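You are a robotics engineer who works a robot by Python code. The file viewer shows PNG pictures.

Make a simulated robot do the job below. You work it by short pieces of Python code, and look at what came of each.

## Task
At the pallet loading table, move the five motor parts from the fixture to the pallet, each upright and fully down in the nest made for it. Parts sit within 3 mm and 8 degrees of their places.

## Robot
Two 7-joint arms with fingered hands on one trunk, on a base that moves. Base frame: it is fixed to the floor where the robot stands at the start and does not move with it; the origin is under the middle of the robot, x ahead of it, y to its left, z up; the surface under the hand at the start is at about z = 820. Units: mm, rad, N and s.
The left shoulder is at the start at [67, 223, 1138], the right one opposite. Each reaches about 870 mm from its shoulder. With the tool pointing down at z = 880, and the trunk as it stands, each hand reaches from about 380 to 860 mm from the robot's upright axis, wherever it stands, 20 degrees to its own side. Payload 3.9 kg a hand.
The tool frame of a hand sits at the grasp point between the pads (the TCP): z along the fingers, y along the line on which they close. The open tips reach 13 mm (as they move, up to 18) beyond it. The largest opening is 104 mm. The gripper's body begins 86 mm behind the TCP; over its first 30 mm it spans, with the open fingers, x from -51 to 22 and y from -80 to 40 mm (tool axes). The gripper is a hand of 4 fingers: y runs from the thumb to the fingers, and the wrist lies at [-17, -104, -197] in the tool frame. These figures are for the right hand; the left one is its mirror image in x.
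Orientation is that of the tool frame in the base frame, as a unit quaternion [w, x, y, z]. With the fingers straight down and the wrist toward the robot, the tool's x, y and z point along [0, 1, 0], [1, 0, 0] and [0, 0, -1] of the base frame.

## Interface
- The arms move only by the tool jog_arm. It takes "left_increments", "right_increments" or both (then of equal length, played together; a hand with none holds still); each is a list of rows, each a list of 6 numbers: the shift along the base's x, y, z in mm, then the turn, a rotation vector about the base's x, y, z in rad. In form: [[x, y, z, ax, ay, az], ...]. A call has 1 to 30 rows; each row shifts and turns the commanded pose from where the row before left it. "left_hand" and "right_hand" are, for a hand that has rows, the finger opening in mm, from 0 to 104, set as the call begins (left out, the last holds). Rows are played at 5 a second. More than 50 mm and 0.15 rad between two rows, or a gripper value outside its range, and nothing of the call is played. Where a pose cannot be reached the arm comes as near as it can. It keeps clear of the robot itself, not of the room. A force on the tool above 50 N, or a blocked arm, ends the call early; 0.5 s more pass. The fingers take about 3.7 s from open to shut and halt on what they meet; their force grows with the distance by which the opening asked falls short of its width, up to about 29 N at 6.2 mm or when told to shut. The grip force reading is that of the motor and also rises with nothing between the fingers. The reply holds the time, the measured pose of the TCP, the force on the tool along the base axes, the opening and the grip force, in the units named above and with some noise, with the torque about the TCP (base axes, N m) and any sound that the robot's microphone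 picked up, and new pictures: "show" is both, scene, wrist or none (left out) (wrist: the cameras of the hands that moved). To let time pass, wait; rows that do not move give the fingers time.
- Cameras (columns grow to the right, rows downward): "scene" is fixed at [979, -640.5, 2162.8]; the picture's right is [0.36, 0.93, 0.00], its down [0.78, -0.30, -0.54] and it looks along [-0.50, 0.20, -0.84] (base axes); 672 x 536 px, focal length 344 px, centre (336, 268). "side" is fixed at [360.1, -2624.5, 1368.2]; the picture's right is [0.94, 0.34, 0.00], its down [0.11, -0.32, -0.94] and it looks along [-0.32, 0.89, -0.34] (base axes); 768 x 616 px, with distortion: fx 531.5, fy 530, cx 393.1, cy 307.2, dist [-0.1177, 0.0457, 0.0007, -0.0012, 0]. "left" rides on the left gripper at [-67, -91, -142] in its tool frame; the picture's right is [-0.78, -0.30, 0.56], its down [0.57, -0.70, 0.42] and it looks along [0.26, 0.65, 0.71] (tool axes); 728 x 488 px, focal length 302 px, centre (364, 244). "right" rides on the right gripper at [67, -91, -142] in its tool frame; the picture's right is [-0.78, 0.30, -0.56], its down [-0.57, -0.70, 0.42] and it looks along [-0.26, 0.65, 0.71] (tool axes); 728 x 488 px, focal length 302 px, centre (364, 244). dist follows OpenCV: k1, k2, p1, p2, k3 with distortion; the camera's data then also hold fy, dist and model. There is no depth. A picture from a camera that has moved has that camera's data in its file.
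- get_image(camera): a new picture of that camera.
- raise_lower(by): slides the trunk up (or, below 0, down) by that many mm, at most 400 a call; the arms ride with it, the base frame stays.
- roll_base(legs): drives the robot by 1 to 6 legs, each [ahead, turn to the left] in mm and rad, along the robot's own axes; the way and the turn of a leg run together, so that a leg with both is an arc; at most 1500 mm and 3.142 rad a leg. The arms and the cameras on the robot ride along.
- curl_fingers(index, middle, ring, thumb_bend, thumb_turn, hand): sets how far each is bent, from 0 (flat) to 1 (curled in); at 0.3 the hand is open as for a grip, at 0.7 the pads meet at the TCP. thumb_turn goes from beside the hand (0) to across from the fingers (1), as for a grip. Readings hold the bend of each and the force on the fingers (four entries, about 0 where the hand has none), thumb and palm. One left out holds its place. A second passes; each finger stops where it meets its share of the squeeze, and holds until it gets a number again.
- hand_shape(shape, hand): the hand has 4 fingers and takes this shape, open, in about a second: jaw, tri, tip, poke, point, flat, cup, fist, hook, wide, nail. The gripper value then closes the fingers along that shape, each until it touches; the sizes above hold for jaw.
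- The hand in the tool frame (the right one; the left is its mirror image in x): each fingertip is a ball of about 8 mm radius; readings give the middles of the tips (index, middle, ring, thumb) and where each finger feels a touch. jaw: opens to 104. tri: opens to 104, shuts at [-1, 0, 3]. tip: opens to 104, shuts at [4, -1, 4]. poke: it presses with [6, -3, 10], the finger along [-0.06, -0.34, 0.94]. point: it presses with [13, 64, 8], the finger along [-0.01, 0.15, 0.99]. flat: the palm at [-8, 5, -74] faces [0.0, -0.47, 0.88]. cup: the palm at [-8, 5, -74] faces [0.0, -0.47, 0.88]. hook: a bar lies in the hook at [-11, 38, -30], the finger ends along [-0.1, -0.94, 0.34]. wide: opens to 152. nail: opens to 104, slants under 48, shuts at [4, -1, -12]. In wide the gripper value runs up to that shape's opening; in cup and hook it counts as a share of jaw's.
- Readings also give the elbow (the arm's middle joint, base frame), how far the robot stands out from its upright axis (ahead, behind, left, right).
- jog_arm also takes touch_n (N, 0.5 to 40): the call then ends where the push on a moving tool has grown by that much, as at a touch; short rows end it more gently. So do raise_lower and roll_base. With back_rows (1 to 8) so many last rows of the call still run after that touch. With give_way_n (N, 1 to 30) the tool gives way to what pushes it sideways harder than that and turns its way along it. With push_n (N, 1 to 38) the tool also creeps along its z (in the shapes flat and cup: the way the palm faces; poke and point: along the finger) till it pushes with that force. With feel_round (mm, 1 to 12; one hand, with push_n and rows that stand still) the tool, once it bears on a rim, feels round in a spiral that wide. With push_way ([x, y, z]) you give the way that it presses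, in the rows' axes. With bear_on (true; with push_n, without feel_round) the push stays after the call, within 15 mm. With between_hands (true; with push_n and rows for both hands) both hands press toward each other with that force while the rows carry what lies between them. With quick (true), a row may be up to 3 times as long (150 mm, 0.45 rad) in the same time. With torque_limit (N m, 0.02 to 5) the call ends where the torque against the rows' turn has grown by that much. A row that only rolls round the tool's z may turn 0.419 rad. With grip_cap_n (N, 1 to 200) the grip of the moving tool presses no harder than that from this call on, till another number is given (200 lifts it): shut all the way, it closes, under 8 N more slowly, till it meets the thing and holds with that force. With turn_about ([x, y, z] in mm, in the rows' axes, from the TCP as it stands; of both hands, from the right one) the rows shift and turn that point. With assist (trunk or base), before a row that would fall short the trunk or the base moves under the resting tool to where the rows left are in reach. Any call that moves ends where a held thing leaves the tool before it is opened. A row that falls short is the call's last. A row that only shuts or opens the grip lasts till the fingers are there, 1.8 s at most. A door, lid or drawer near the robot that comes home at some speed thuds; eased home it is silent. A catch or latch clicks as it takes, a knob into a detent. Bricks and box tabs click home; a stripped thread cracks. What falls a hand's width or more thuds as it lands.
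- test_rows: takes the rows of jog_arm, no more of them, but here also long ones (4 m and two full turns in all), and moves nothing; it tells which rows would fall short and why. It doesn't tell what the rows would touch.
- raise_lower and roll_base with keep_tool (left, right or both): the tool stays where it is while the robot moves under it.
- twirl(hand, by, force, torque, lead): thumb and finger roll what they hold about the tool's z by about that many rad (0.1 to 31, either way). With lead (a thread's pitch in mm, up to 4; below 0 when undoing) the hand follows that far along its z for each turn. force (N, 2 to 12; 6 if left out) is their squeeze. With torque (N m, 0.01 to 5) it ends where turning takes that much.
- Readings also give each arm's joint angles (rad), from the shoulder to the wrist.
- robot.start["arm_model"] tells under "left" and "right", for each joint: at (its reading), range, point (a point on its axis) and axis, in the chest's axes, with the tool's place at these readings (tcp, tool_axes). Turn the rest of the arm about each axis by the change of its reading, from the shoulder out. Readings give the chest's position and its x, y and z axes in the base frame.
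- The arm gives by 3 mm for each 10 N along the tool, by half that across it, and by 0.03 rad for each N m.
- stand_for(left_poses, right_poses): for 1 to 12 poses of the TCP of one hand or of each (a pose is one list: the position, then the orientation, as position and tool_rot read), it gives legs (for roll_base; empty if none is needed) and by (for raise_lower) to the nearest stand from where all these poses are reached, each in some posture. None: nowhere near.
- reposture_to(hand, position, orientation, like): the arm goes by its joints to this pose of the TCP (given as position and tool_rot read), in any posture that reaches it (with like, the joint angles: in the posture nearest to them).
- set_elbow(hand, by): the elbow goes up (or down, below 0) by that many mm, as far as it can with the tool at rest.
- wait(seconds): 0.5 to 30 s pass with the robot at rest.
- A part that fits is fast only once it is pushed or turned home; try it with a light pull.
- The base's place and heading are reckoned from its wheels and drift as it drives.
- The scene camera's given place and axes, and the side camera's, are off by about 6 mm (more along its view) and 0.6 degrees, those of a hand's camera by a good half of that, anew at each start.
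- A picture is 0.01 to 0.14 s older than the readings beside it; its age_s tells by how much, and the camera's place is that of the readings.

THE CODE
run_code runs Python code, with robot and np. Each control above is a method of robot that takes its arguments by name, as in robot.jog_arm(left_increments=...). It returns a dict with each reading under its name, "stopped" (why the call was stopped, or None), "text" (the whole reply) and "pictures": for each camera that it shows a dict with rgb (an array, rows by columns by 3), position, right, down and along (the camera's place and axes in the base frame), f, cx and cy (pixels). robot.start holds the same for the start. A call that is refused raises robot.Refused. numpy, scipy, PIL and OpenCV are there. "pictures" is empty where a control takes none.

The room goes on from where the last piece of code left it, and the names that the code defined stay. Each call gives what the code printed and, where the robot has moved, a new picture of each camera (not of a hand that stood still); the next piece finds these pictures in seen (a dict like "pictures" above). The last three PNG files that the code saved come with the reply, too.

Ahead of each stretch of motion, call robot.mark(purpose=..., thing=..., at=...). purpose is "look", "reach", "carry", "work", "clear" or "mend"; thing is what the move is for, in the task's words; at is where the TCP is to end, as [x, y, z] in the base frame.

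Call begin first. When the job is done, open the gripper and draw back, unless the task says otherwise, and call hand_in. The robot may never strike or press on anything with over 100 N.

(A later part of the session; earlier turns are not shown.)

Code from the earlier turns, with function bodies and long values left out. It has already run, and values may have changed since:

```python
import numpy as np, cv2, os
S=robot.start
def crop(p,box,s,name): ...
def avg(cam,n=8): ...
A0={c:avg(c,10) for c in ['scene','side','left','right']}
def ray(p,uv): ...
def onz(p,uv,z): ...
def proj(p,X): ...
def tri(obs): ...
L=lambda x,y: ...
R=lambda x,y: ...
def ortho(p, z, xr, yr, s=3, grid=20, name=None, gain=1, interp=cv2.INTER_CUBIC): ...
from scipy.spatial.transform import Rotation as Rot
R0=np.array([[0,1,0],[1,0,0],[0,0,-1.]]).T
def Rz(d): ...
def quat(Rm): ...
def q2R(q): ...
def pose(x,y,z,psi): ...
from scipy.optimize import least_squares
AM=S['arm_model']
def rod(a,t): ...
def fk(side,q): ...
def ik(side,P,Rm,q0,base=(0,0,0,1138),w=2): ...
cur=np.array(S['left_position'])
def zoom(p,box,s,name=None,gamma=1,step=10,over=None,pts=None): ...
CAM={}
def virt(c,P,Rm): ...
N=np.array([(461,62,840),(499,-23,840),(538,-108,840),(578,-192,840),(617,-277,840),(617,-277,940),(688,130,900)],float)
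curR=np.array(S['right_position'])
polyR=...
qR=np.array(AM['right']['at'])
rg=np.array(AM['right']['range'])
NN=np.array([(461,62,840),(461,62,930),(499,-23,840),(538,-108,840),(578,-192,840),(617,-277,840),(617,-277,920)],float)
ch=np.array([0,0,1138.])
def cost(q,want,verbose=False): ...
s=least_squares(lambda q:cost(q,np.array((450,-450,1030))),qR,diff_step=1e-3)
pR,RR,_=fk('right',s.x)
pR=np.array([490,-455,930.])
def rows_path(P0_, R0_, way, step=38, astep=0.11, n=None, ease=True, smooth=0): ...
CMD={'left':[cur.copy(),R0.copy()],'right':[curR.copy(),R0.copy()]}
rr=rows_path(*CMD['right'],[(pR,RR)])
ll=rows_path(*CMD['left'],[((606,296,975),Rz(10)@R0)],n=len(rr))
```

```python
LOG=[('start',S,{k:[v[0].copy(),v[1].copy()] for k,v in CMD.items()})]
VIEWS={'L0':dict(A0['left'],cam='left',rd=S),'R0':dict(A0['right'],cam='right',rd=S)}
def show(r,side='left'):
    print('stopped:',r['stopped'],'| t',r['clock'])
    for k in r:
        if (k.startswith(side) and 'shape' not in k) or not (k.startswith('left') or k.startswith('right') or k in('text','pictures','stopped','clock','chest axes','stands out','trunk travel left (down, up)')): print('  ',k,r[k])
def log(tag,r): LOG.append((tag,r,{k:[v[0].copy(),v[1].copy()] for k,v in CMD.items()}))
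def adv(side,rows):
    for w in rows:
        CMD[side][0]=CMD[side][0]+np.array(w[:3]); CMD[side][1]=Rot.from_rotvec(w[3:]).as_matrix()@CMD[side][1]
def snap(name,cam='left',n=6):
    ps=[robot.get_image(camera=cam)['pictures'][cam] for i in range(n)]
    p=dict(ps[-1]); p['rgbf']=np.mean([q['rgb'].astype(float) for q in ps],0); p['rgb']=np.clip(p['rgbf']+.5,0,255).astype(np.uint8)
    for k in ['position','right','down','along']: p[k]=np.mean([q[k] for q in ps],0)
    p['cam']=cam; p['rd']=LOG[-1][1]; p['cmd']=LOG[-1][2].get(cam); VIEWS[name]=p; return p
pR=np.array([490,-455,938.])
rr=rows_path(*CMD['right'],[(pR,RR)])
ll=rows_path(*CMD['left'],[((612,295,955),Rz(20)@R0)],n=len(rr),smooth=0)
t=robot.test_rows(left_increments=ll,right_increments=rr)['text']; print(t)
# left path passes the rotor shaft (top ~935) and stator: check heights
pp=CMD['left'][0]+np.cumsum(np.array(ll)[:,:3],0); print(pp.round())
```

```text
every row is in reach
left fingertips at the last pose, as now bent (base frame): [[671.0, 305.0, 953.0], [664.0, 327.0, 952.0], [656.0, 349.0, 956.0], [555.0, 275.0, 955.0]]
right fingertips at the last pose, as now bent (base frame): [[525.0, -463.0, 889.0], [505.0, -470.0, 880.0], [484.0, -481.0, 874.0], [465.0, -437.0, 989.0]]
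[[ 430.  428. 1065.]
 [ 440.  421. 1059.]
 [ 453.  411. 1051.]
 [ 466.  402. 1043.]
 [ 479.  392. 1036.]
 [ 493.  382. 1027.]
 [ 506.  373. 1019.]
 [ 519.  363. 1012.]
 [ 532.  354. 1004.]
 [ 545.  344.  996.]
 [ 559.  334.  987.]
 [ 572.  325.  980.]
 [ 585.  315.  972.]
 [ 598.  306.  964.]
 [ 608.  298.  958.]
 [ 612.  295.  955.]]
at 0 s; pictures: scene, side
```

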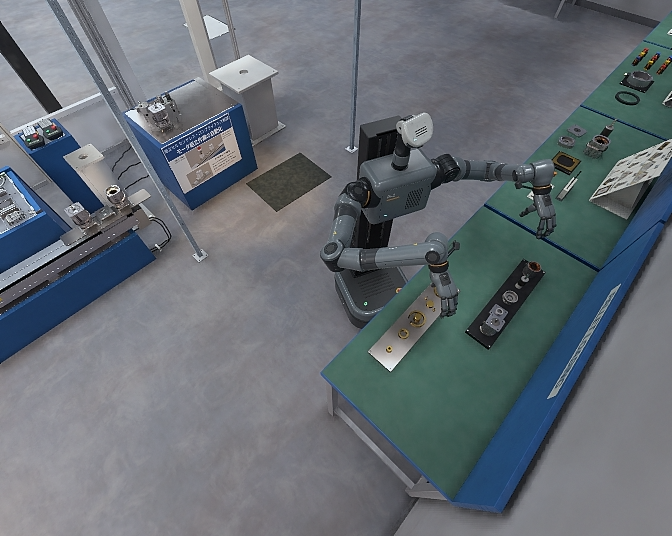

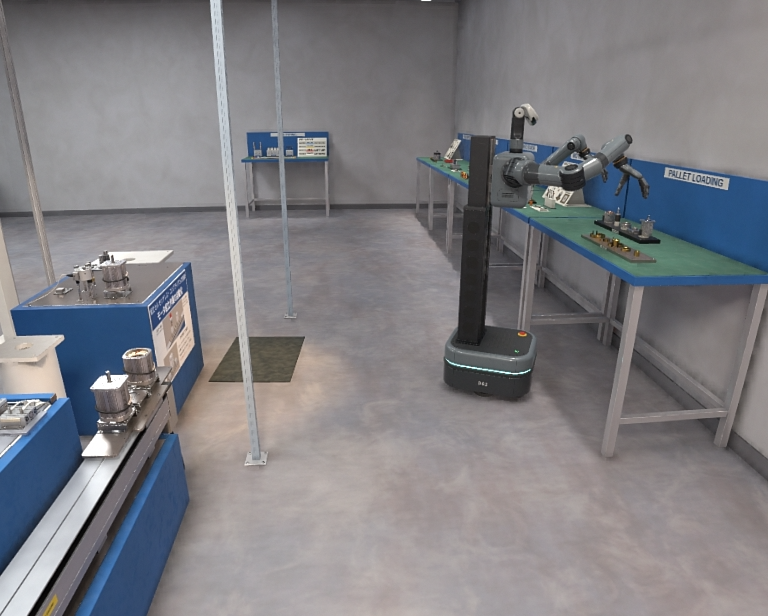

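```python
robot.mark(purpose='reach',thing='motor part: end cap (right hand goes aside from the pallet)',at=[612,295,865])
r=robot.hand_shape(shape='tri',hand='left'); log('tri',r); show(r)
snap('L0b')
r=robot.jog_arm(left_increments=ll,right_increments=rr,left_hand=80); adv('left',ll); adv('right',rr); log('hover cap',r); show(r); show(r,'right')
p=snap('L1'); snap('R1','right',10); snap('S1','scene',10); snap('D1','side',10)
for k in ['L0b','L1','R1']:
    p=VIEWS[k];c=p['cam']; print(k,p['position'],q2R(p['rd'][c+'_tool_rot']).T@(p['position']-p['rd'][c+'_position']))
```

```text
stopped: None | t 0.9
   left_position [425.4, 431.6, 1068.1]
   left_tool_rot [0.0, 0.707, 0.707, -0.001]
   left_contact_force [0.2, -0.8, -0.2]
   left_wrist_torque [0.01, 0.02, 0.01]
   left_grip_width 103.8
   left_grasp_force 0.1
   left_bend [0.3, 0.3, 0.92, 0.3, 0.98]
   left_finger forces [0.0, 0.0, 0.0, 0.0, 0.0, 0.0]
   left_fingertips [[-11.8, 58.7, 2.8], [10.5, 59.8, 3.9], [30.1, -8.3, -48.5], [-0.1, -59.7, 1.3]]
   left_joint angles [-0.159, 1.129, 0.735, 2.316, 1.3, -1.681, 0.386]
   left_elbow [59.1, 491.8, 1031.3]
   robot x, y, heading [-0.3, -0.8, 0.002]
   chest position [0.5, -0.2, 1137.7]
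stopped: None | t 4.6
   left_position [611.2, 294.0, 955.6]
   left_tool_rot [0.0, 0.573, 0.82, -0.003]
   left_contact_force [-0.7, -1.0, 0.0]
   left_wrist_torque [0.0, 0.02, 0.01]
   left_grip_width 80.0
   left_grasp_force 0.1
   left_bend [0.39, 0.39, 0.95, 0.39, 0.99]
   left_finger forces [0.1, 0.1, 0.0, 0.0, 0.0, 0.1]
   left_fingertips [[-11.0, 46.8, 3.8], [11.2, 48.2, 4.2], [30.1, -7.5, -54.2], [-0.1, -48.8, 3.3]]
   left_joint angles [0.614, 1.096, -0.51, 1.993, 0.716, -1.525, 1.107]
   left_elbow [225.2, 456.9, 1047.7]
   left joints allow a turn about the tool's z of [3.665, -2.094]
   robot x, y, heading [-0.3, -0.8, 0.002]
   chest position [0.6, -0.5, 1137.6]
stopped: None | t 4.6
   right_position [489.5, -453.3, 935.9]
   right_tool_rot [-0.561, 0.794, 0.228, 0.053]
   right_contact_force [0.3, 0.0, 0.0]
   right_wrist_torque [0.01, 0.02, -0.01]
   right_grip_width 103.9
   right_grasp_force 0.0
   right_bend [0.3, 0.3, 0.3, 0.3, 0.98]
   right_finger forces [0.0, 0.1, 0.0, 0.1, 0.0, 0.0]
   right_fingertips [[12.2, 59.3, 3.4], [-11.4, 59.9, 3.9], [-35.6, 60.0, -0.4], [-0.8, -60.0, 0.4]]
   right_joint angles [0.265, 1.414, -0.291, 1.07, -1.07, 1.588, -2.393]
   right_elbow [138.6, -503.3, 1097.4]
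   right joints allow a turn about the tool's z of [0.698, -0.698]
   robot x, y, heading [-0.3, -0.8, 0.002]
   chest position [0.6, -0.5, 1137.6]
L0b [ 334.7  365.4 1212.8] [ -66.4   -90.9  -144.48]
L1 [ 548.6  201.2 1099.3] [ -66.11  -91.39 -143.03]
R1 [ 536.5 -539.2 1090.4] [  68.38  -91.2  -143.05]
at 5 s; pictures: scene, right, left, side
```

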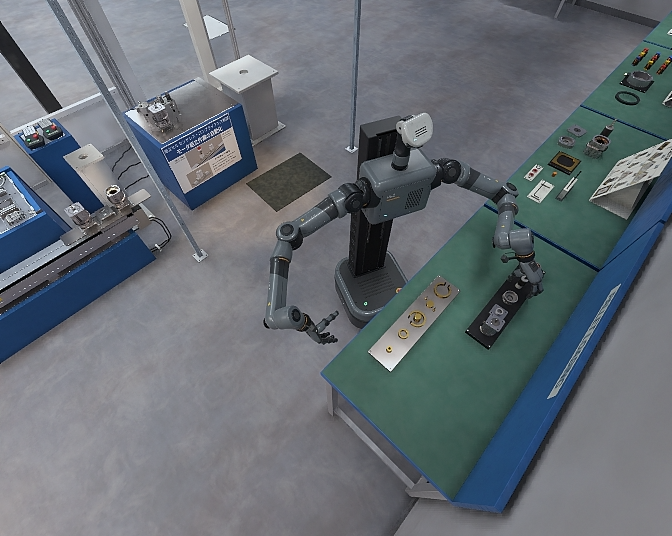

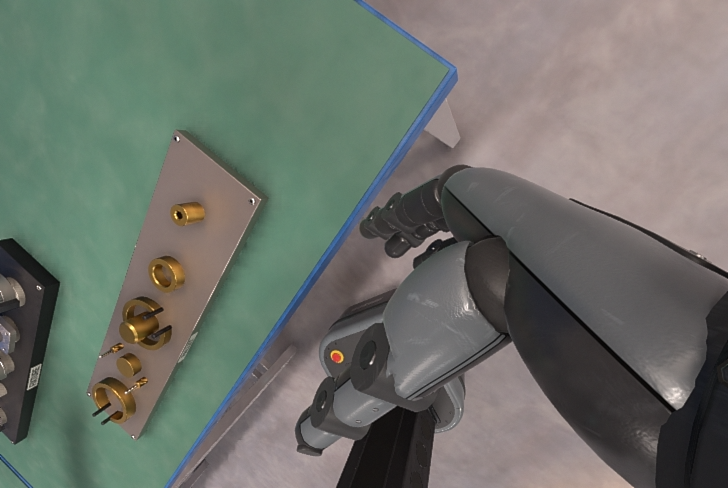

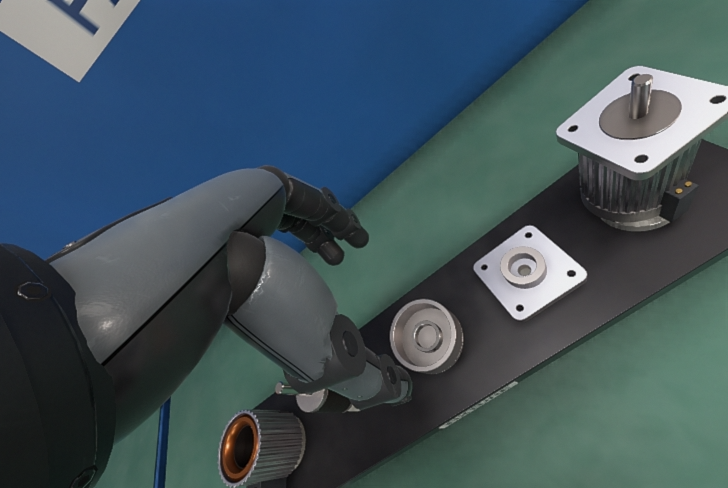

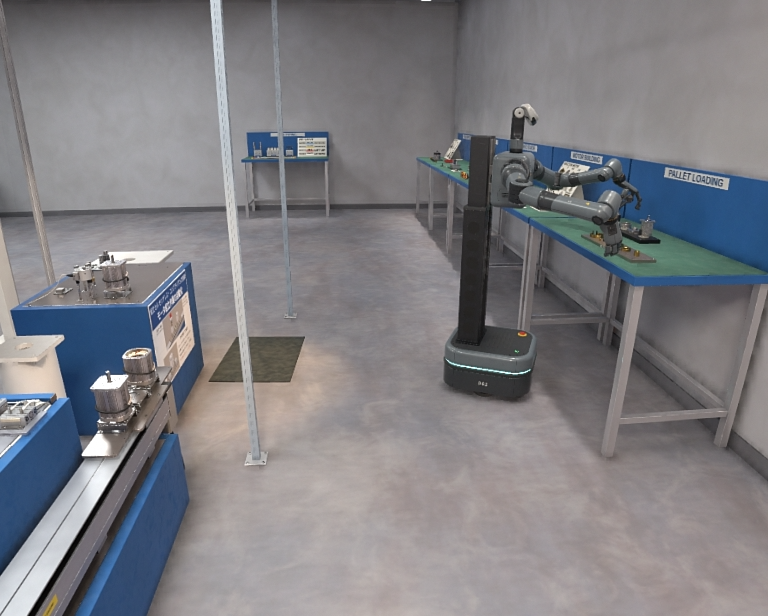

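```python
zoom(VIEWS['R1'],(78,290,208,445),8,'a.png',.8)
zoom(VIEWS['R1'],(135,120,275,305),7,'b.png',.8)
zoom(VIEWS['L1'],(380,210,600,385),7,'c.png',.8)
```

```text
at 5 s; pictures: a.png, b.png, c.png
```

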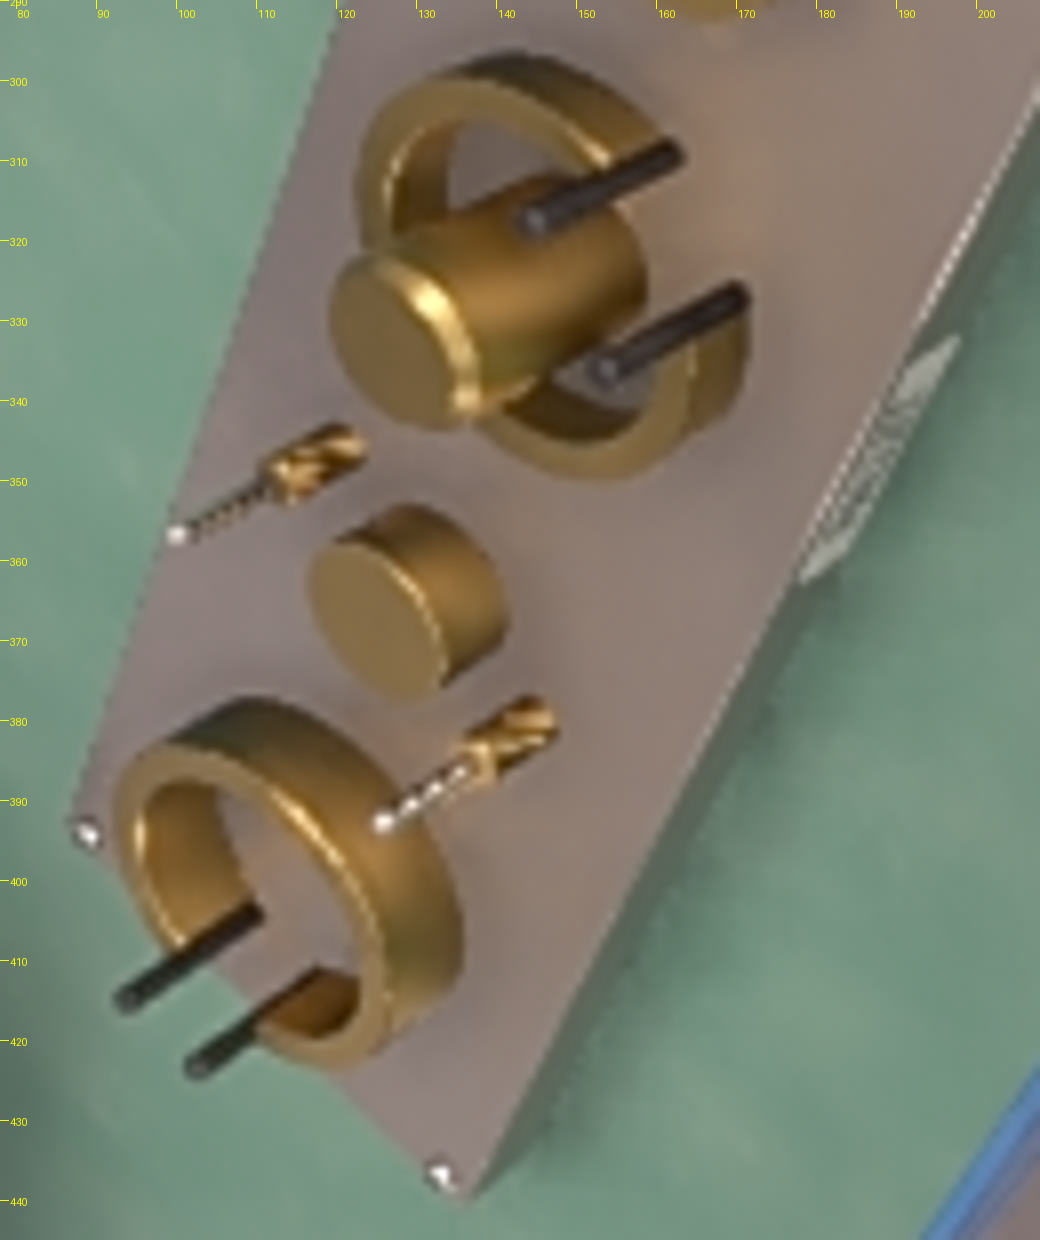

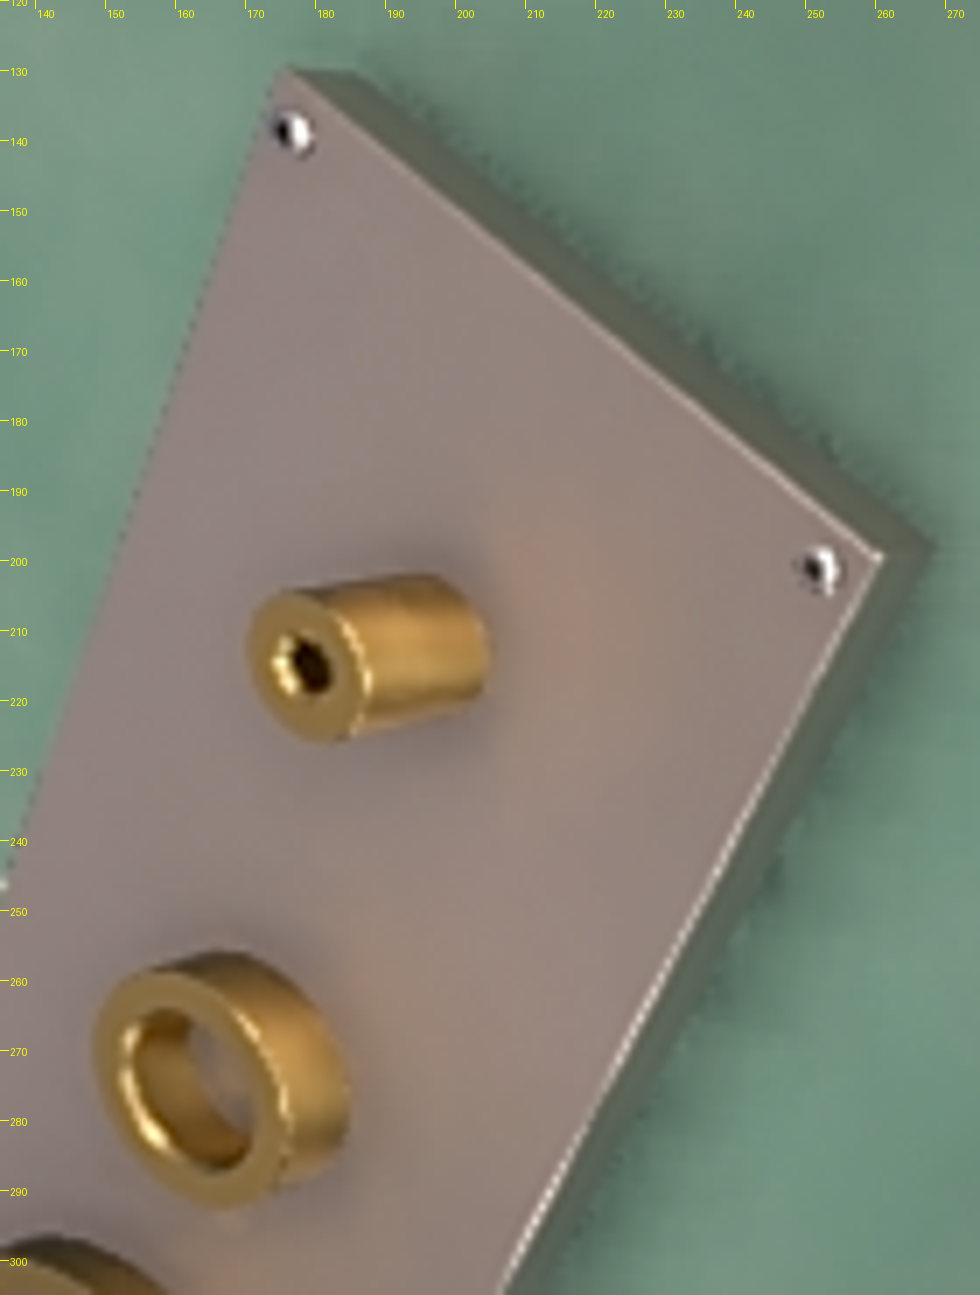

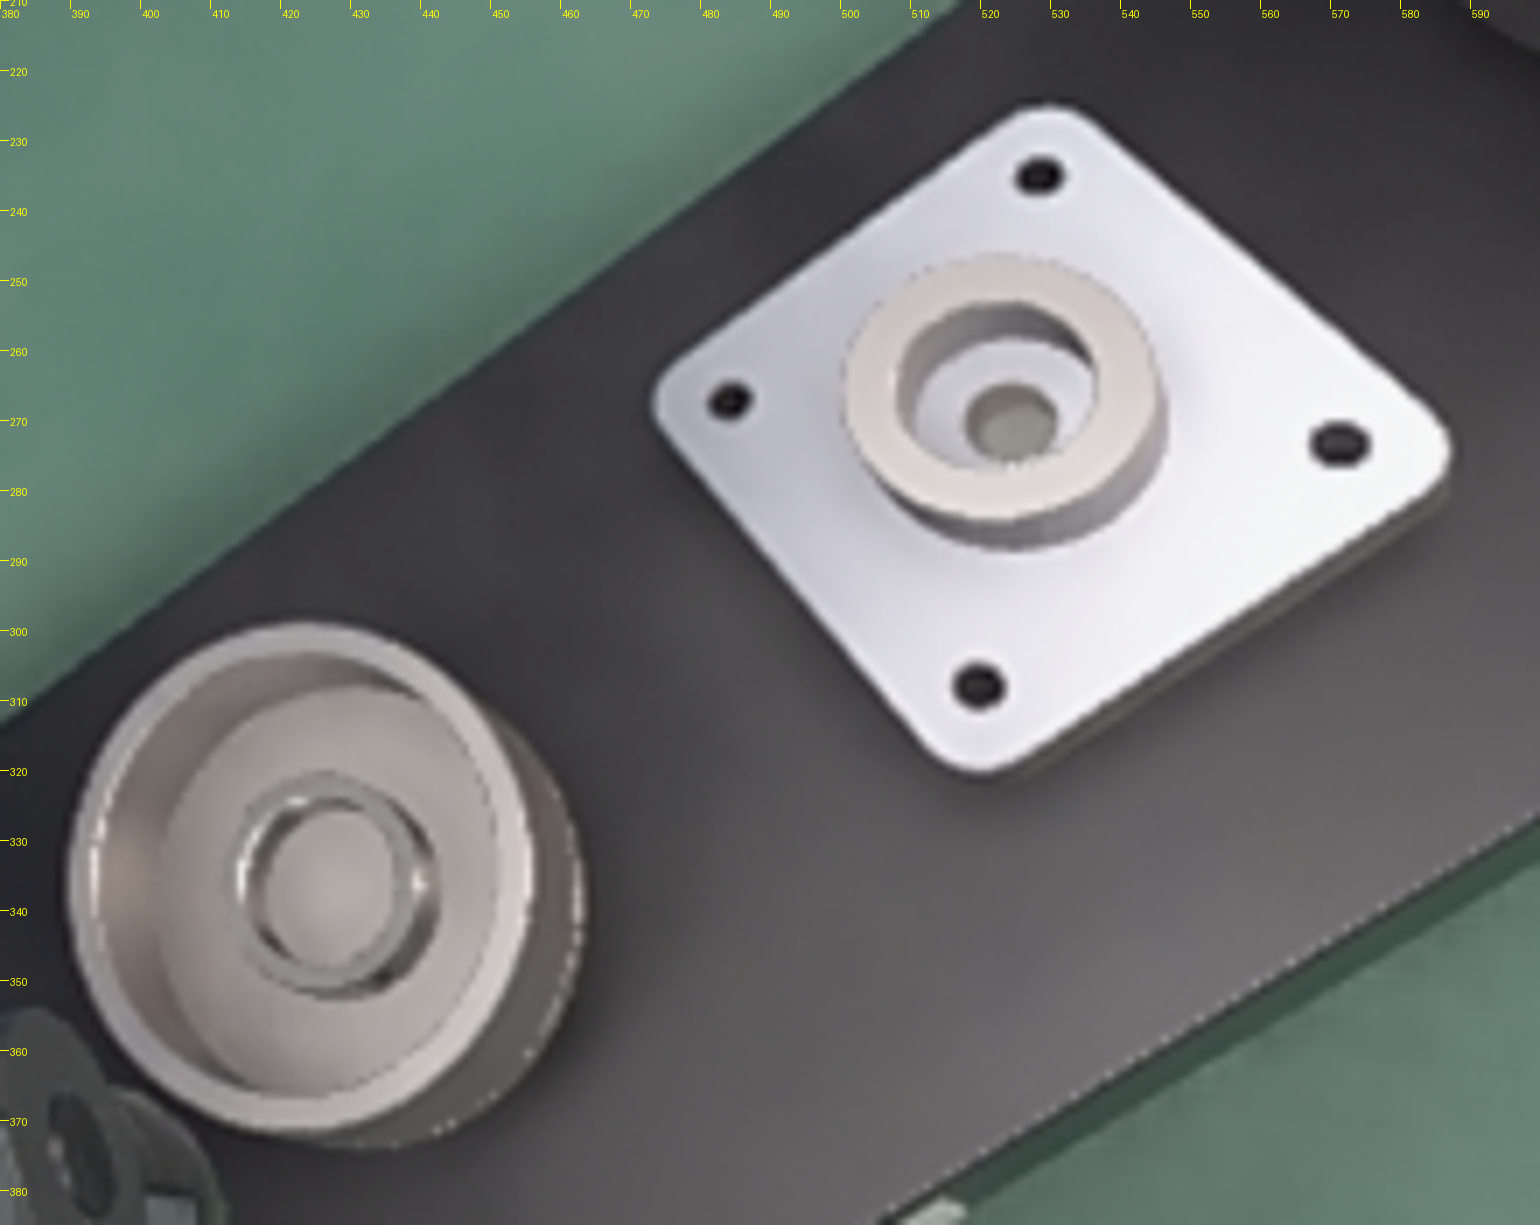

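```python
zoom(VIEWS['L1'],(545,55,728,245),6,'a.png',.8)
zoom(VIEWS['R1'],(0,225,100,455),5,'b.png',.7)
zoom(VIEWS['S1'],(360,265,540,380),8,'c.png',.8)
```

```text
at 5 s; pictures: a.png, b.png, c.png
```

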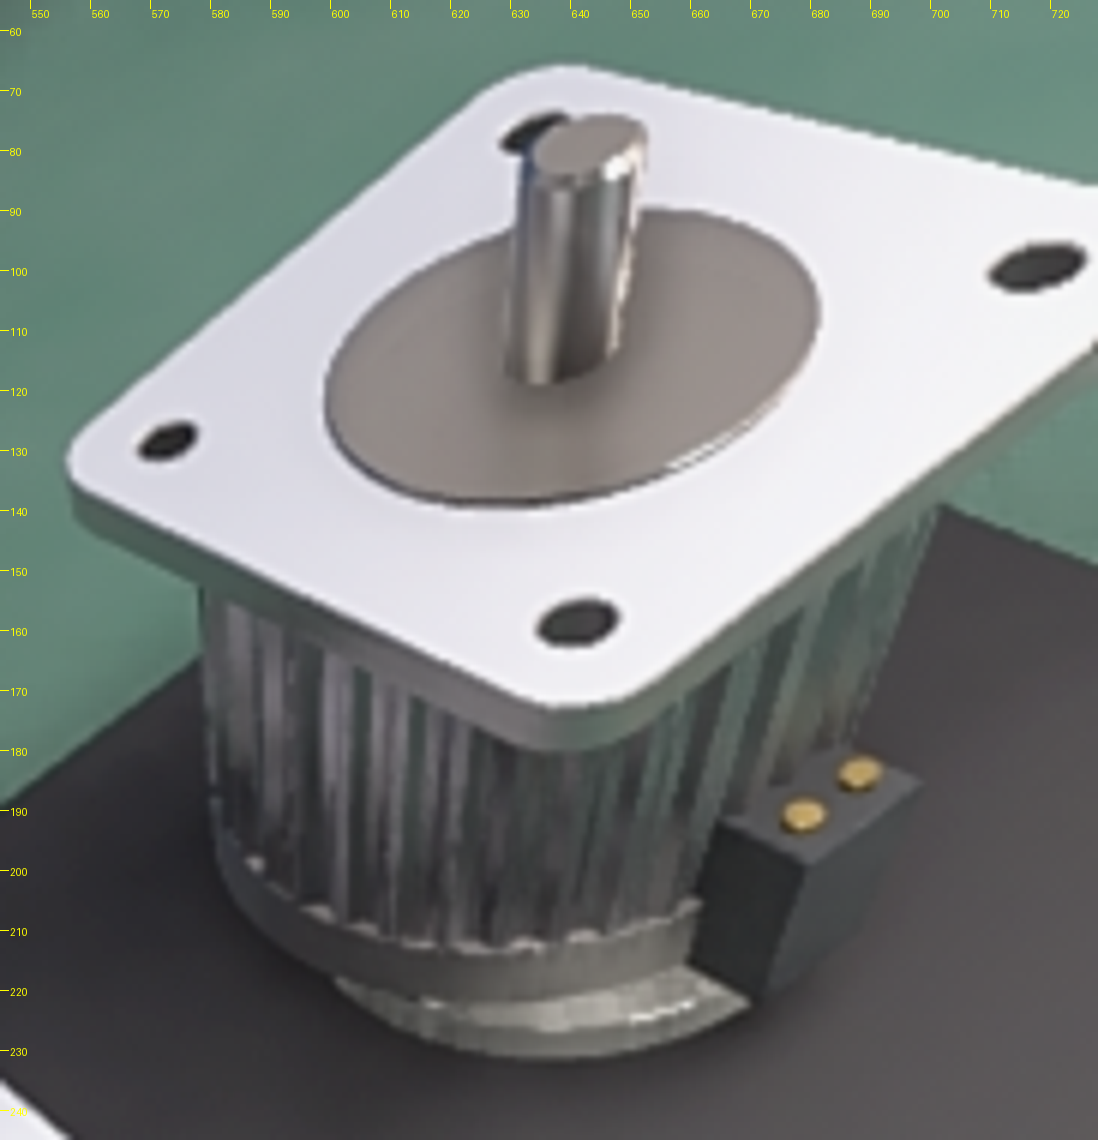

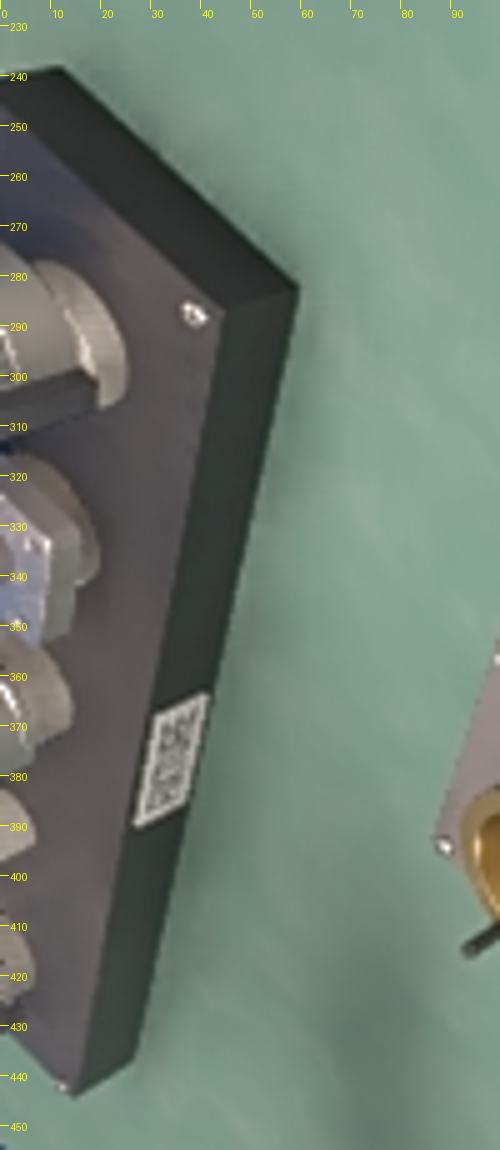

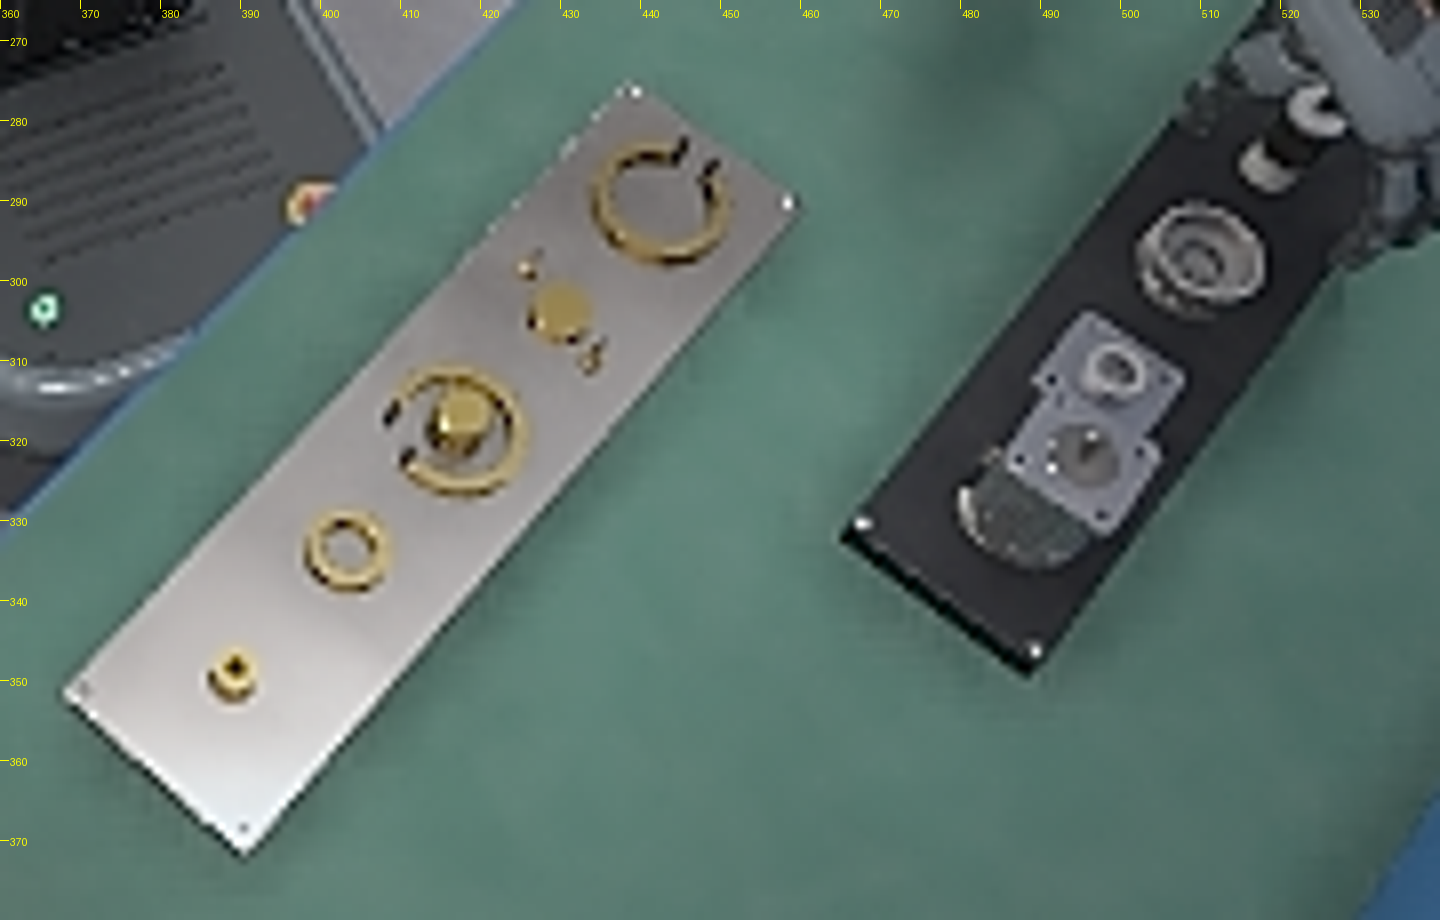

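```python
from scipy.ndimage import map_coordinates, gaussian_filter
VIEWS['S0']=dict(A0['scene'],cam='scene'); VIEWS['D0']=dict(A0['side'],cam='side')
G={};PRI={}
def par(**kw):
    for k,v in kw.items():
        if isinstance(v,tuple): G[k]=float(v[0]);PRI[k]=(float(v[0]),v[1])
        else: G[k]=float(v);PRI[k]=(float(v),30.)
par(tz=(820,3),fx=612,fy=295,fa=24.5,fz=840,fL=260,fW=55,px=538,py=-108,pa=24.5,pz=832,pL=247,pW=55,
    mx=688,my=130,ma=27,mz=925,hs=21,hw=28,gx=650,gy=212,ga=24.5,gz=858,cx=612,cy=295,cz=870,cr=28,
    rx=573,ry=379,rz=897,rr=15,sx=535,sy=463,sz=895,sr=28,sa=180)
for c,(sp,sr_) in {'left':(3,.006),'right':(3,.006),'scene':(8,.011),'side':(8,.011)}.items():
    for i in range(6): par(**{f'{c}_{i}':(0,sp if i<3 else sr_*1000)})
def e2(a): a=np.radians(a); return np.array([np.cos(a),np.sin(a),0]),np.array([-np.sin(a),np.cos(a),0])
def loc(g,k,u,v,z):
    n,t=e2(g[k+'a']); u=np.asarray(u,float)[...,None];v=np.asarray(v,float)[...,None]
    return np.array([g[k+'x'],g[k+'y'],0])+u*n+v*t+np.asarray(z,float)[...,None]*np.array([0,0,1.])
def rv2R(v):
    t=np.linalg.norm(v); return np.eye(3) if t<1e-12 else rod(v/t,t)
SRC='pic'
def toolpose(name,g=None):
    g=g or G; p=VIEWS[name]; c=p['cam']
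    if SRC=='pic':
        M=np.stack([p['right'],p['down'],p['along']],1); Rt=M@CAM[c][1].T; P=p['position']-Rt@CAM[c][0]
    elif SRC=='rd':
        M=np.stack([p['right'],p['down'],p['along']],1); Rt=M@CAM[c][1].T; P=np.array(p['rd'][c+'_position'])
    k=p.get('same',name)
    if f'v{k}_0' in g:
        d=np.array([g[f'v{k}_{i}'] for i in range(6)]); P=P+d[:3]; Rt=rv2R(d[3:]/1000)@Rt
    return P,Rt
def cam(name,g=None):
    g=g or G; p=VIEWS[name]; c=p['cam']; d=np.array([g[f'{c}_{i}'] for i in range(6)])
    if c in CAM:
        P,Rt=toolpose(name,g); pos=P+Rt@(CAM[c][0]+d[:3]); M=Rt@CAM[c][1]@rv2R(d[3:]/1000)
    else:
        M=np.stack([p['right'],p['down'],p['along']],1)@rv2R(d[3:]/1000); pos=p['position']+d[:3]
    return dict(p,position=pos,right=M[:,0],down=M[:,1],along=M[:,2])
def addview(name,sp=.8,sr=2.):
    for i in range(6): par(**{f'v{name}_{i}':(0,sp if i<3 else sr)})
for v in ['L0','L1','R0','R1']: addview(v)
PT=[] # (view, fn, uv, sigma, label)
ED={} # (view,label)-> (fn, idx, uv, normal, sigma)
def fcorner(a,b,z='fz'): return lambda g:loc(g,'f',a*g['fW'],b*g['fL'],g[z])
def pcorner(a,b,z='pz'): return lambda g:loc(g,'p',a*g['pW'],b*g['pL'],g[z])
def hole(k,a,b): return lambda g:loc(g,k,a*g['hs'],b*g['hs'],g[k+'z'])
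def Z(box,s): return lambda x,y:(box[0]+x/s,box[1]+y/s)
def pt(v,fn,uv,s=.4,lab=''): PT.append((v,fn,np.array(uv,float),s,lab))
z=Z((355,195),7); pt('L0',fcorner(1,1),z(80,799),.6);pt('L0',fcorner(-1,1),z(447,1137),.6);pt('L0',fcorner(-1,1,'tz'),z(486,1149),.6)
z=Z((450,95),10)
for ab,xy in [((1,-1),(700,192)),((-1,-1),(1001,224)),((1,1),(532,428)),((-1,1),(823,478))]: pt('L0',hole('g',*ab),z(*xy),.2)
z=Z((510,0),7)
for ab,xy in [((1,-1),(238,132)),((-1,-1),(492,95)),((1,1),(120,311)),((-1,1),(364,290))]: pt('L0',hole('m',*ab),z(*xy),.2)
pt('L0',fcorner(-1,-1),z(880,338),.6);pt('L0',pcorner(1,1),z(1281,1143),.6);pt('L0',pcorner(1,1,'tz'),z(1262,1192),.7)
z=Z((380,210),7)
for ab,xy in [((1,-1),(1039.5,176.5)),((-1,-1),(1339.5,444)),((1,1),(730,401)),((-1,1),(979,686))]: pt('L1',hole('g',*ab),z(*xy),.2)
z=Z((545,55),6)
for ab,xy in [((-1,-1),(1038,267)),((1,1),(168,441)),((-1,1),(578,622.5))]: pt('L1',hole('m',*ab),z(*xy),.2)
z=Z((0,80),6)
for ab,xy in [((1,1),(713,176)),((1,-1),(1025,280)),((-1,-1),(974,468)),((-1,1),(636,371))]: pt('R0',hole('m',*ab),z(*xy),.3)
for ab,xy in [((1,-1),(336,369)),((-1,-1),(221,560))]: pt('R0',hole('g',*ab),z(*xy),.3)
pt('R0',fcorner(1,-1),z(1226,549),.6);pt('R0',fcorner(-1,-1),z(1114,983),.6);pt('R0',fcorner(-1,-1,'tz'),z(1102,1024),.6)
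pt('R0',pcorner(-1,-1),Z((0,330),3.4)(1456,410),.7)
z=Z((135,120),7); pt('R1',pcorner(1,-1),z(281,64),.6);pt('R1',pcorner(-1,-1),z(884,556),.6);pt('R1',pcorner(-1,-1,'tz'),z(936,543),.8)
z=Z((78,290),8); pt('R1',pcorner(1,1),z(62,838),.8);pt('R1',pcorner(-1,1),z(464,1205),.7)
z=Z((0,225),5); pt('R1',fcorner(-1,-1),z(224,311),.6);pt('R1',fcorner(-1,-1,'tz'),z(301,288),.6);pt('R1',fcorner(1,-1,'tz'),z(62,65),.6);pt('R1',fcorner(-1,1),z(72,1099),.7);pt('R1',fcorner(-1,1,'tz'),z(135,1058),.7)
z=Z((360,265),8)
for ab,xy in [((-1,-1),(59,693)),((1,-1),(245,858)),((1,1),(803,201)),((-1,1),(632,78))]: pt('S0',pcorner(*ab),z(*xy),.5)
pt('S0',fcorner(-1,-1,'tz'),z(838,540),.5);pt('S0',fcorner(1,-1,'tz'),z(1028,680),.5)
for ab,xy in [((1,1),(1140,452)),((1,-1),(1102,515)),((-1,-1),(1020,459)),((-1,1),(1059,398))]: pt('S0',hole('m',*ab),z(*xy),.3)
for ab,xy in [((1,1),(1167,379)),((-1,-1),(1051,380))]: pt('S0',hole('g',*ab),z(*xy),.3)
z=Z((350,240),6); pt('S0',fcorner(-1,1),z(1043,110),.6);pt('S0',fcorner(1,1),z(1177,193),.6)
def resid(g,views=None):
    cs={};out=[]
    def C(v):
        if v not in cs: cs[v]=cam(v,g)
        return cs[v]
    for v,fn,uv,s,lab in PT:
        if views is None or v in views: out.append((proj(C(v),fn(g))-uv)/s)
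    for (v,lab),(fn,idx,uv,nr,s) in ED.items():
        if views is None or v in views:
            e=((proj(C(v),fn(g)[idx])-uv)*nr).sum(1); e=np.sign(e)*.5*np.sqrt(np.log1p((e/.5)**2)); out.append(e/s)
    return np.concatenate(out)
SD={}
def solve(keys=None,views=None,it=15):
    keys=list(keys or G); m=np.array([PRI[k][0] for k in keys]); sg=np.array([PRI[k][1] for k in keys]); x0=np.array([G[k] for k in keys])
    def f(x):
        g=dict(G); g.update(zip(keys,x)); return np.r_[resid(g,views),(x-m)/sg]
    x=x0.copy(); r0=f(x); lam=1e-6
    for _ in range(it):
        J=np.stack([(f(x+1e-3*e)-r0)/1e-3 for e in np.eye(len(x))],1); H=J.T@J
        for _2 in range(8):
            dx=-np.linalg.solve(H+lam*np.diag(np.diag(H)),J.T@r0); r1=f(x+dx)
            if r1@r1<r0@r0: break
            lam*=10
        else: break
        imp=r0@r0-r1@r1; x=x+dx; r0=r1; lam=max(lam/10,1e-8)
        if imp<.02: break
    G.update(zip(keys,map(float,x))); SD.update(zip(keys,np.sqrt(np.diag(np.linalg.inv(H))))); return r0@r0,len(r0)-len(x)
def pr(*pre): print('  '.join(f'{k}={G[k]:.2f}±{SD.get(k,0):.1f}' for k in G if (not pre and k[0]!='v') or any(k.startswith(p) for p in pre)))
for SRC in ['rd','pic']:
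    print(SRC,solve()); pr(); pr('v')
print([(v,(proj(cam(v),fn(G))-uv).round(1).tolist()) for v,fn,uv,s,l in PT if np.abs(proj(cam(v),fn(G))-uv).max()>.5])
```

```text
rd (np.float64(35.26474284802239), 110)
tz=822.68±1.4  fx=608.25±1.7  fy=295.14±1.6  fa=24.72±0.2  fz=841.37±1.4  fL=244.88±0.7  fW=54.69±0.4  px=541.68±1.6  py=-110.22±1.3  pa=24.82±0.2  pz=835.62±1.4  pL=245.55±0.7  pW=57.82±0.4  mx=693.05±1.5  my=130.95±1.5  ma=27.18±0.2  mz=925.09±1.3  hs=21.02±0.1  hw=28.00±30.0  gx=646.58±1.5  gy=211.95±1.5  ga=24.77±0.2  gz=857.97±1.3  cx=612.00±30.0  cy=295.00±30.0  cz=870.00±30.0  cr=28.00±30.0  rx=573.00±30.0  ry=379.00±30.0  rz=897.00±30.0  rr=15.00±30.0  sx=535.00±30.0  sy=463.00±30.0  sz=895.00±30.0  sr=28.00±30.0  sa=180.00±30.0  left_0=0.25±1.5  left_1=-2.55±1.7  left_2=-2.18±1.6  left_3=-6.32±2.7  left_4=1.13±2.6  left_5=-2.56±2.6  right_0=-4.23±1.6  right_1=5.09±1.6  right_2=3.38±1.7  right_3=-0.54±2.2  right_4=0.44±2.2  right_5=3.38±2.8  scene_0=-1.50±5.8  scene_1=7.28±5.0  scene_2=-3.96±5.6  scene_3=2.44±4.3  scene_4=-3.22±3.6  scene_5=8.88±3.4  side_0=0.00±8.0  side_1=0.00±8.0  side_2=0.00±8.0  side_3=0.00±11.0  side_4=0.00±11.0  side_5=0.00±11.0
vL0_0=-0.19±0.7  vL0_1=0.19±0.7  vL0_2=0.16±0.7  vL0_3=-0.27±1.7  vL0_4=0.48±1.8  vL0_5=0.06±1.6  vL1_0=0.07±0.7  vL1_1=-0.16±0.7  vL1_2=-0.00±0.7  vL1_3=0.12±1.7  vL1_4=0.03±1.8  vL1_5=0.39±1.7  vR0_0=0.57±0.8  vR0_1=0.12±0.8  vR0_2=-0.41±0.8  vR0_3=0.16±1.8  vR0_4=-1.11±1.9  vR0_5=0.21±1.8  vR1_0=-0.44±0.8  vR1_1=-0.23±0.8  vR1_2=0.10±0.8  vR1_3=1.08±1.8  vR1_4=0.78±1.8  vR1_5=0.05±1.7
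pic (np.float64(34.04775976813059), 110)
tz=822.75±1.4  fx=608.98±1.7  fy=294.32±1.6  fa=24.76±0.2  fz=841.42±1.4  fL=245.11±0.7  fW=54.76±0.4  px=542.67±1.6  py=-111.64±1.3  pa=24.88±0.2  pz=835.77±1.4  pL=245.78±0.7  pW=57.94±0.4  mx=693.91±1.5  my=130.02±1.5  ma=27.23±0.2  mz=925.18±1.3  hs=21.02±0.1  hw=28.00±30.0  gx=647.40±1.5  gy=210.94±1.5  ga=24.81±0.2  gz=857.95±1.3  cx=612.00±30.0  cy=295.00±30.0  cz=870.00±30.0  cr=28.00±30.0  rx=573.00±30.0  ry=379.00±30.0  rz=897.00±30.0  rr=15.00±30.0  sx=535.00±30.0  sy=463.00±30.0  sz=895.00±30.0  sr=28.00±30.0  sa=180.00±30.0  left_0=-1.73±1.5  left_1=-1.63±1.7  left_2=-0.98±1.6  left_3=-7.71±2.7  left_4=1.40±2.6  left_5=-2.63±2.6  right_0=-4.88±1.6  right_1=4.66±1.6  right_2=2.15±1.7  right_3=-0.53±2.2  right_4=1.16±2.2  right_5=2.67±2.8  scene_0=-0.49±5.8  scene_1=5.97±5.0  scene_2=-2.65±5.6  scene_3=1.90±4.3  scene_4=-3.50±3.6  scene_5=8.13±3.4  side_0=0.00±8.0  side_1=0.00±8.0  side_2=0.00±8.0  side_3=0.00±11.0  side_4=0.00±11.0  side_5=0.00±11.0
vL0_0=-0.31±0.7  vL0_1=0.30±0.7  vL0_2=-0.25±0.7  vL0_3=0.20±1.7  vL0_4=1.02±1.8  vL0_5=0.31±1.6  vL1_0=0.33±0.7  vL1_1=-0.32±0.7  vL1_2=0.32±0.7  vL1_3=-0.01±1.7  vL1_4=-0.44±1.8  vL1_5=0.33±1.7  vR0_0=0.44±0.8  vR0_1=0.12±0.8  vR0_2=-0.19±0.8  vR0_3=0.16±1.8  vR0_4=-1.00±1.9  vR0_5=0.52±1.8  vR1_0=-0.45±0.8  vR1_1=-0.15±0.8  vR1_2=-0.05±0.8  vR1_3=0.92±1.8  vR1_4=0.99±1.8  vR1_5=-0.05±1.7
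[('R0', [0.2, -0.6]), ('R1', [0.3, -1.4]), ('R1', [-0.2, 0.7]), ('R1', [-0.5, 0.6])]
at 5 s; pictures: none, as the robot has not moved
```

```python
TH=np.radians(np.arange(0,360,5.))
def circ(x,y,z,r):
    def fn(g):
        f=lambda a:(a(g) if callable(a) else g[a] if isinstance(a,str) else a)
        return np.stack([f(x)+f(r)*np.cos(TH),f(y)+f(r)*np.sin(TH),np.full(len(TH),f(z))],1)
    return fn
def sqedge(k,side,z=None,w='hw',l='hw',frac=.75,n=12):
    t=np.linspace(-frac,frac,n)
    def fn(g):
        zz=g[z or k+'z']
        if side in(0,2): return loc(g,k,np.full(n,(1-side)*g[w]),t*g[l],np.full(n,zz))
        return loc(g,k,t*g[w],np.full(n,(2-side)*g[l]),np.full(n,zz))
    return fn
def chan(p,mode):
    key='ch_'+mode
    if key not in p:
        a=p['rgbf']
        p[key]={'y':lambda:a@[.3,.59,.11],'gold':lambda:(a[...,0]+a[...,1])/2-a[...,2],'rg':lambda:a[...,0]-a[...,1],'r':lambda:a[...,0],'b':lambda:a[...,2]}[mode]()
    return p[key]
def detect(v,fn,pol=0,rng_=2.5,mode='y',thr=5,sel=None,inside=None):
    # pol=+1: inside brighter
    c=cam(v); X=fn(G); uv=proj(c,X); closed=len(X)==len(TH)
    tg=(np.roll(uv,-1,0)-np.roll(uv,1,0)) if closed else np.gradient(uv,axis=0)
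    nr=np.stack([tg[:,1],-tg[:,0]],1); nr/=np.linalg.norm(nr,axis=1)[:,None]
    ctr=uv.mean(0) if inside is None else proj(c,inside)
    nr*=np.sign(((uv-ctr)*nr).sum(1)+1e-9)[:,None]
    s=np.arange(-rng_-.6,rng_+.61,.1); q=uv[:,None]+s[None,:,None]*nr[:,None]-.5
    I=map_coordinates(chan(VIEWS[v],mode),[q[...,1],q[...,0]],order=3,mode='nearest')
    D=(I[:,:-10]-I[:,10:]); ss=s[5:-5]; D=np.abs(D) if pol==0 else D*pol
    j=D.argmax(1); H,W=VIEWS[v]['rgb'].shape[:2]
    ok=(D.max(1)>thr)&(j>0)&(j<len(ss)-1)&(uv[:,0]>3)&(uv[:,0]<W-3)&(uv[:,1]>3)&(uv[:,1]<H-3)
    if sel is not None: ok&=sel(X,uv,c)
    for poly in VIEWS[v].get('mask',[]):
        ok&=np.array([cv2.pointPolygonTest(np.array(poly,np.float32),(float(a),float(b)),True)<-2 for a,b in uv])
    idx=np.where(ok)[0]; return idx,(uv+ss[j][:,None]*nr)[idx],nr[idx]
def facing(lo,hi):
    def sel(X,uv,c):
        d=X-X.mean(0); w=c['position']-X.mean(0); cs=(d[:,:2]@w[:2])/np.linalg.norm(d[:,:2],axis=1)/np.linalg.norm(w[:2]); return (cs>=lo)&(cs<=hi)
    return sel
near=facing(.1,1); far=facing(-1,-.1)
SPEC={}
def edge(v,lab,fn,s=.6,**kw):
    SPEC[(v,lab)]=(fn,s,kw); idx,uv,nr=detect(v,fn,**kw)
    if len(idx)>2: ED[(v,lab)]=(fn,idx,uv,nr,s)
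    else: ED.pop((v,lab),None)
def redetect(rng_=1.5,views=None):
    for (v,lab),(fn,s,kw) in list(SPEC.items()):
        if views is None or v in views: edge(v,lab,fn,s,**dict(kw,rng_=rng_))
def drop(v,lab): SPEC.pop((v,lab),None); ED.pop((v,lab),None)
def over(v,box,s,name,extra=(),gamma=.8):
    pts=[e[2] for (vv,l),e in ED.items() if vv==v]
    return zoom(cam(v),box,s,name,gamma,over=[sp[0](G) for (vv,l),sp in SPEC.items() if vv==v]+[f(G) if callable(f) else f for f in extra],pts=np.concatenate(pts) if pts else None)
SRC='rd'; solve()
X,_=tri([(cam('L0'),(485.8,175.6)),(cam('L1'),(422.8,335))]); print(X,_); par(cx=X[0],cy=X[1],cz=X[2],cr=26,cri=23)
X,_=tri([(cam('L0'),(436.2,219.8)),(cam('S0'),(525,278.6))]); print(X,_); par(rx=X[0],ry=X[1],rz=X[2])
X,_=tri([(cam('L0'),(396,282)),(cam('S0'),(534.4,266.6))]); print(X,_); par(sx=X[0],sy=X[1],sz=X[2])
for v in ['L0','L1','R0']:
    for k in 'mg':
        for sd in range(4): edge(v,f'{k}e{sd}',sqedge(k,sd),pol=1,mode='y',inside=[G[k+'x'],G[k+'y'],G[k+'z']])
for v in ['L0','L1']:
    edge(v,'cap',circ('cx','cy','cz','cr'),pol=1); edge(v,'capi',circ('cx','cy','cz','cri'),pol=-1)
edge('L0','rotor',circ('rx','ry','rz','rr'),pol=1); edge('S0','rotor',circ('rx','ry','rz','rr'),1.5,pol=1,rng_=1)
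solve(); redetect(); print(solve()); pr()
over('L1',(380,55,728,385),4,'a.png'); over('L0',(355,95,575,365),5,'b.png')
zoom(VIEWS['L1'],(210,370,370,488),8,'c.png',.7)
```

```text
[606.93 294.47 872.55] [array([0.26, 0.07]), array([-0.38, -0.35])]
[568.88 378.82 906.03] [array([-0.26, -0.03]), array([-0.08,  0.  ])]
[531.27 462.88 897.56] [array([-0.2 , -0.03]), array([-0.06,  0.01])]
(np.float64(113.65403354643027), 801)
tz=822.35±1.4  fx=608.60±1.6  fy=295.60±1.5  fa=24.75±0.1  fz=841.04±1.4  fL=244.95±0.7  fW=54.72±0.4  px=542.07±1.5  py=-110.11±1.3  pa=24.81±0.2  pz=835.31±1.3  pL=245.70±0.7  pW=57.89±0.4  mx=693.67±1.5  my=131.41±1.5  ma=27.22±0.2  mz=924.58±1.3  hs=21.07±0.1  hw=29.15±0.1  gx=646.91±1.4  gy=212.52±1.4  ga=24.79±0.2  gz=857.62±1.3  cx=608.17±1.5  cy=296.11±1.5  cz=872.46±1.3  cr=28.12±0.1  rx=570.51±1.8  ry=379.78±1.5  rz=904.13±1.8  rr=14.82±0.1  sx=531.27±30.0  sy=462.88±30.0  sz=897.56±30.0  sr=28.00±30.0  sa=180.00±30.0  left_0=0.95±1.5  left_1=-2.01±1.6  left_2=-2.07±1.6  left_3=-6.66±2.4  left_4=2.11±2.3  left_5=-3.25±2.4  right_0=-4.10±1.6  right_1=5.44±1.6  right_2=3.12±1.7  right_3=-0.70±2.1  right_4=0.05±2.1  right_5=3.45±2.6  scene_0=-0.34±5.8  scene_1=7.14±4.9  scene_2=-3.39±5.6  scene_3=2.71±4.3  scene_4=-3.34±3.6  scene_5=8.95±3.4  side_0=0.00±8.0  side_1=0.00±8.0  side_2=0.00±8.0  side_3=0.00±11.0  side_4=0.00±11.0  side_5=0.00±11.0  cri=24.56±0.1
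at 5 s; pictures: a.png, b.png, c.png
```

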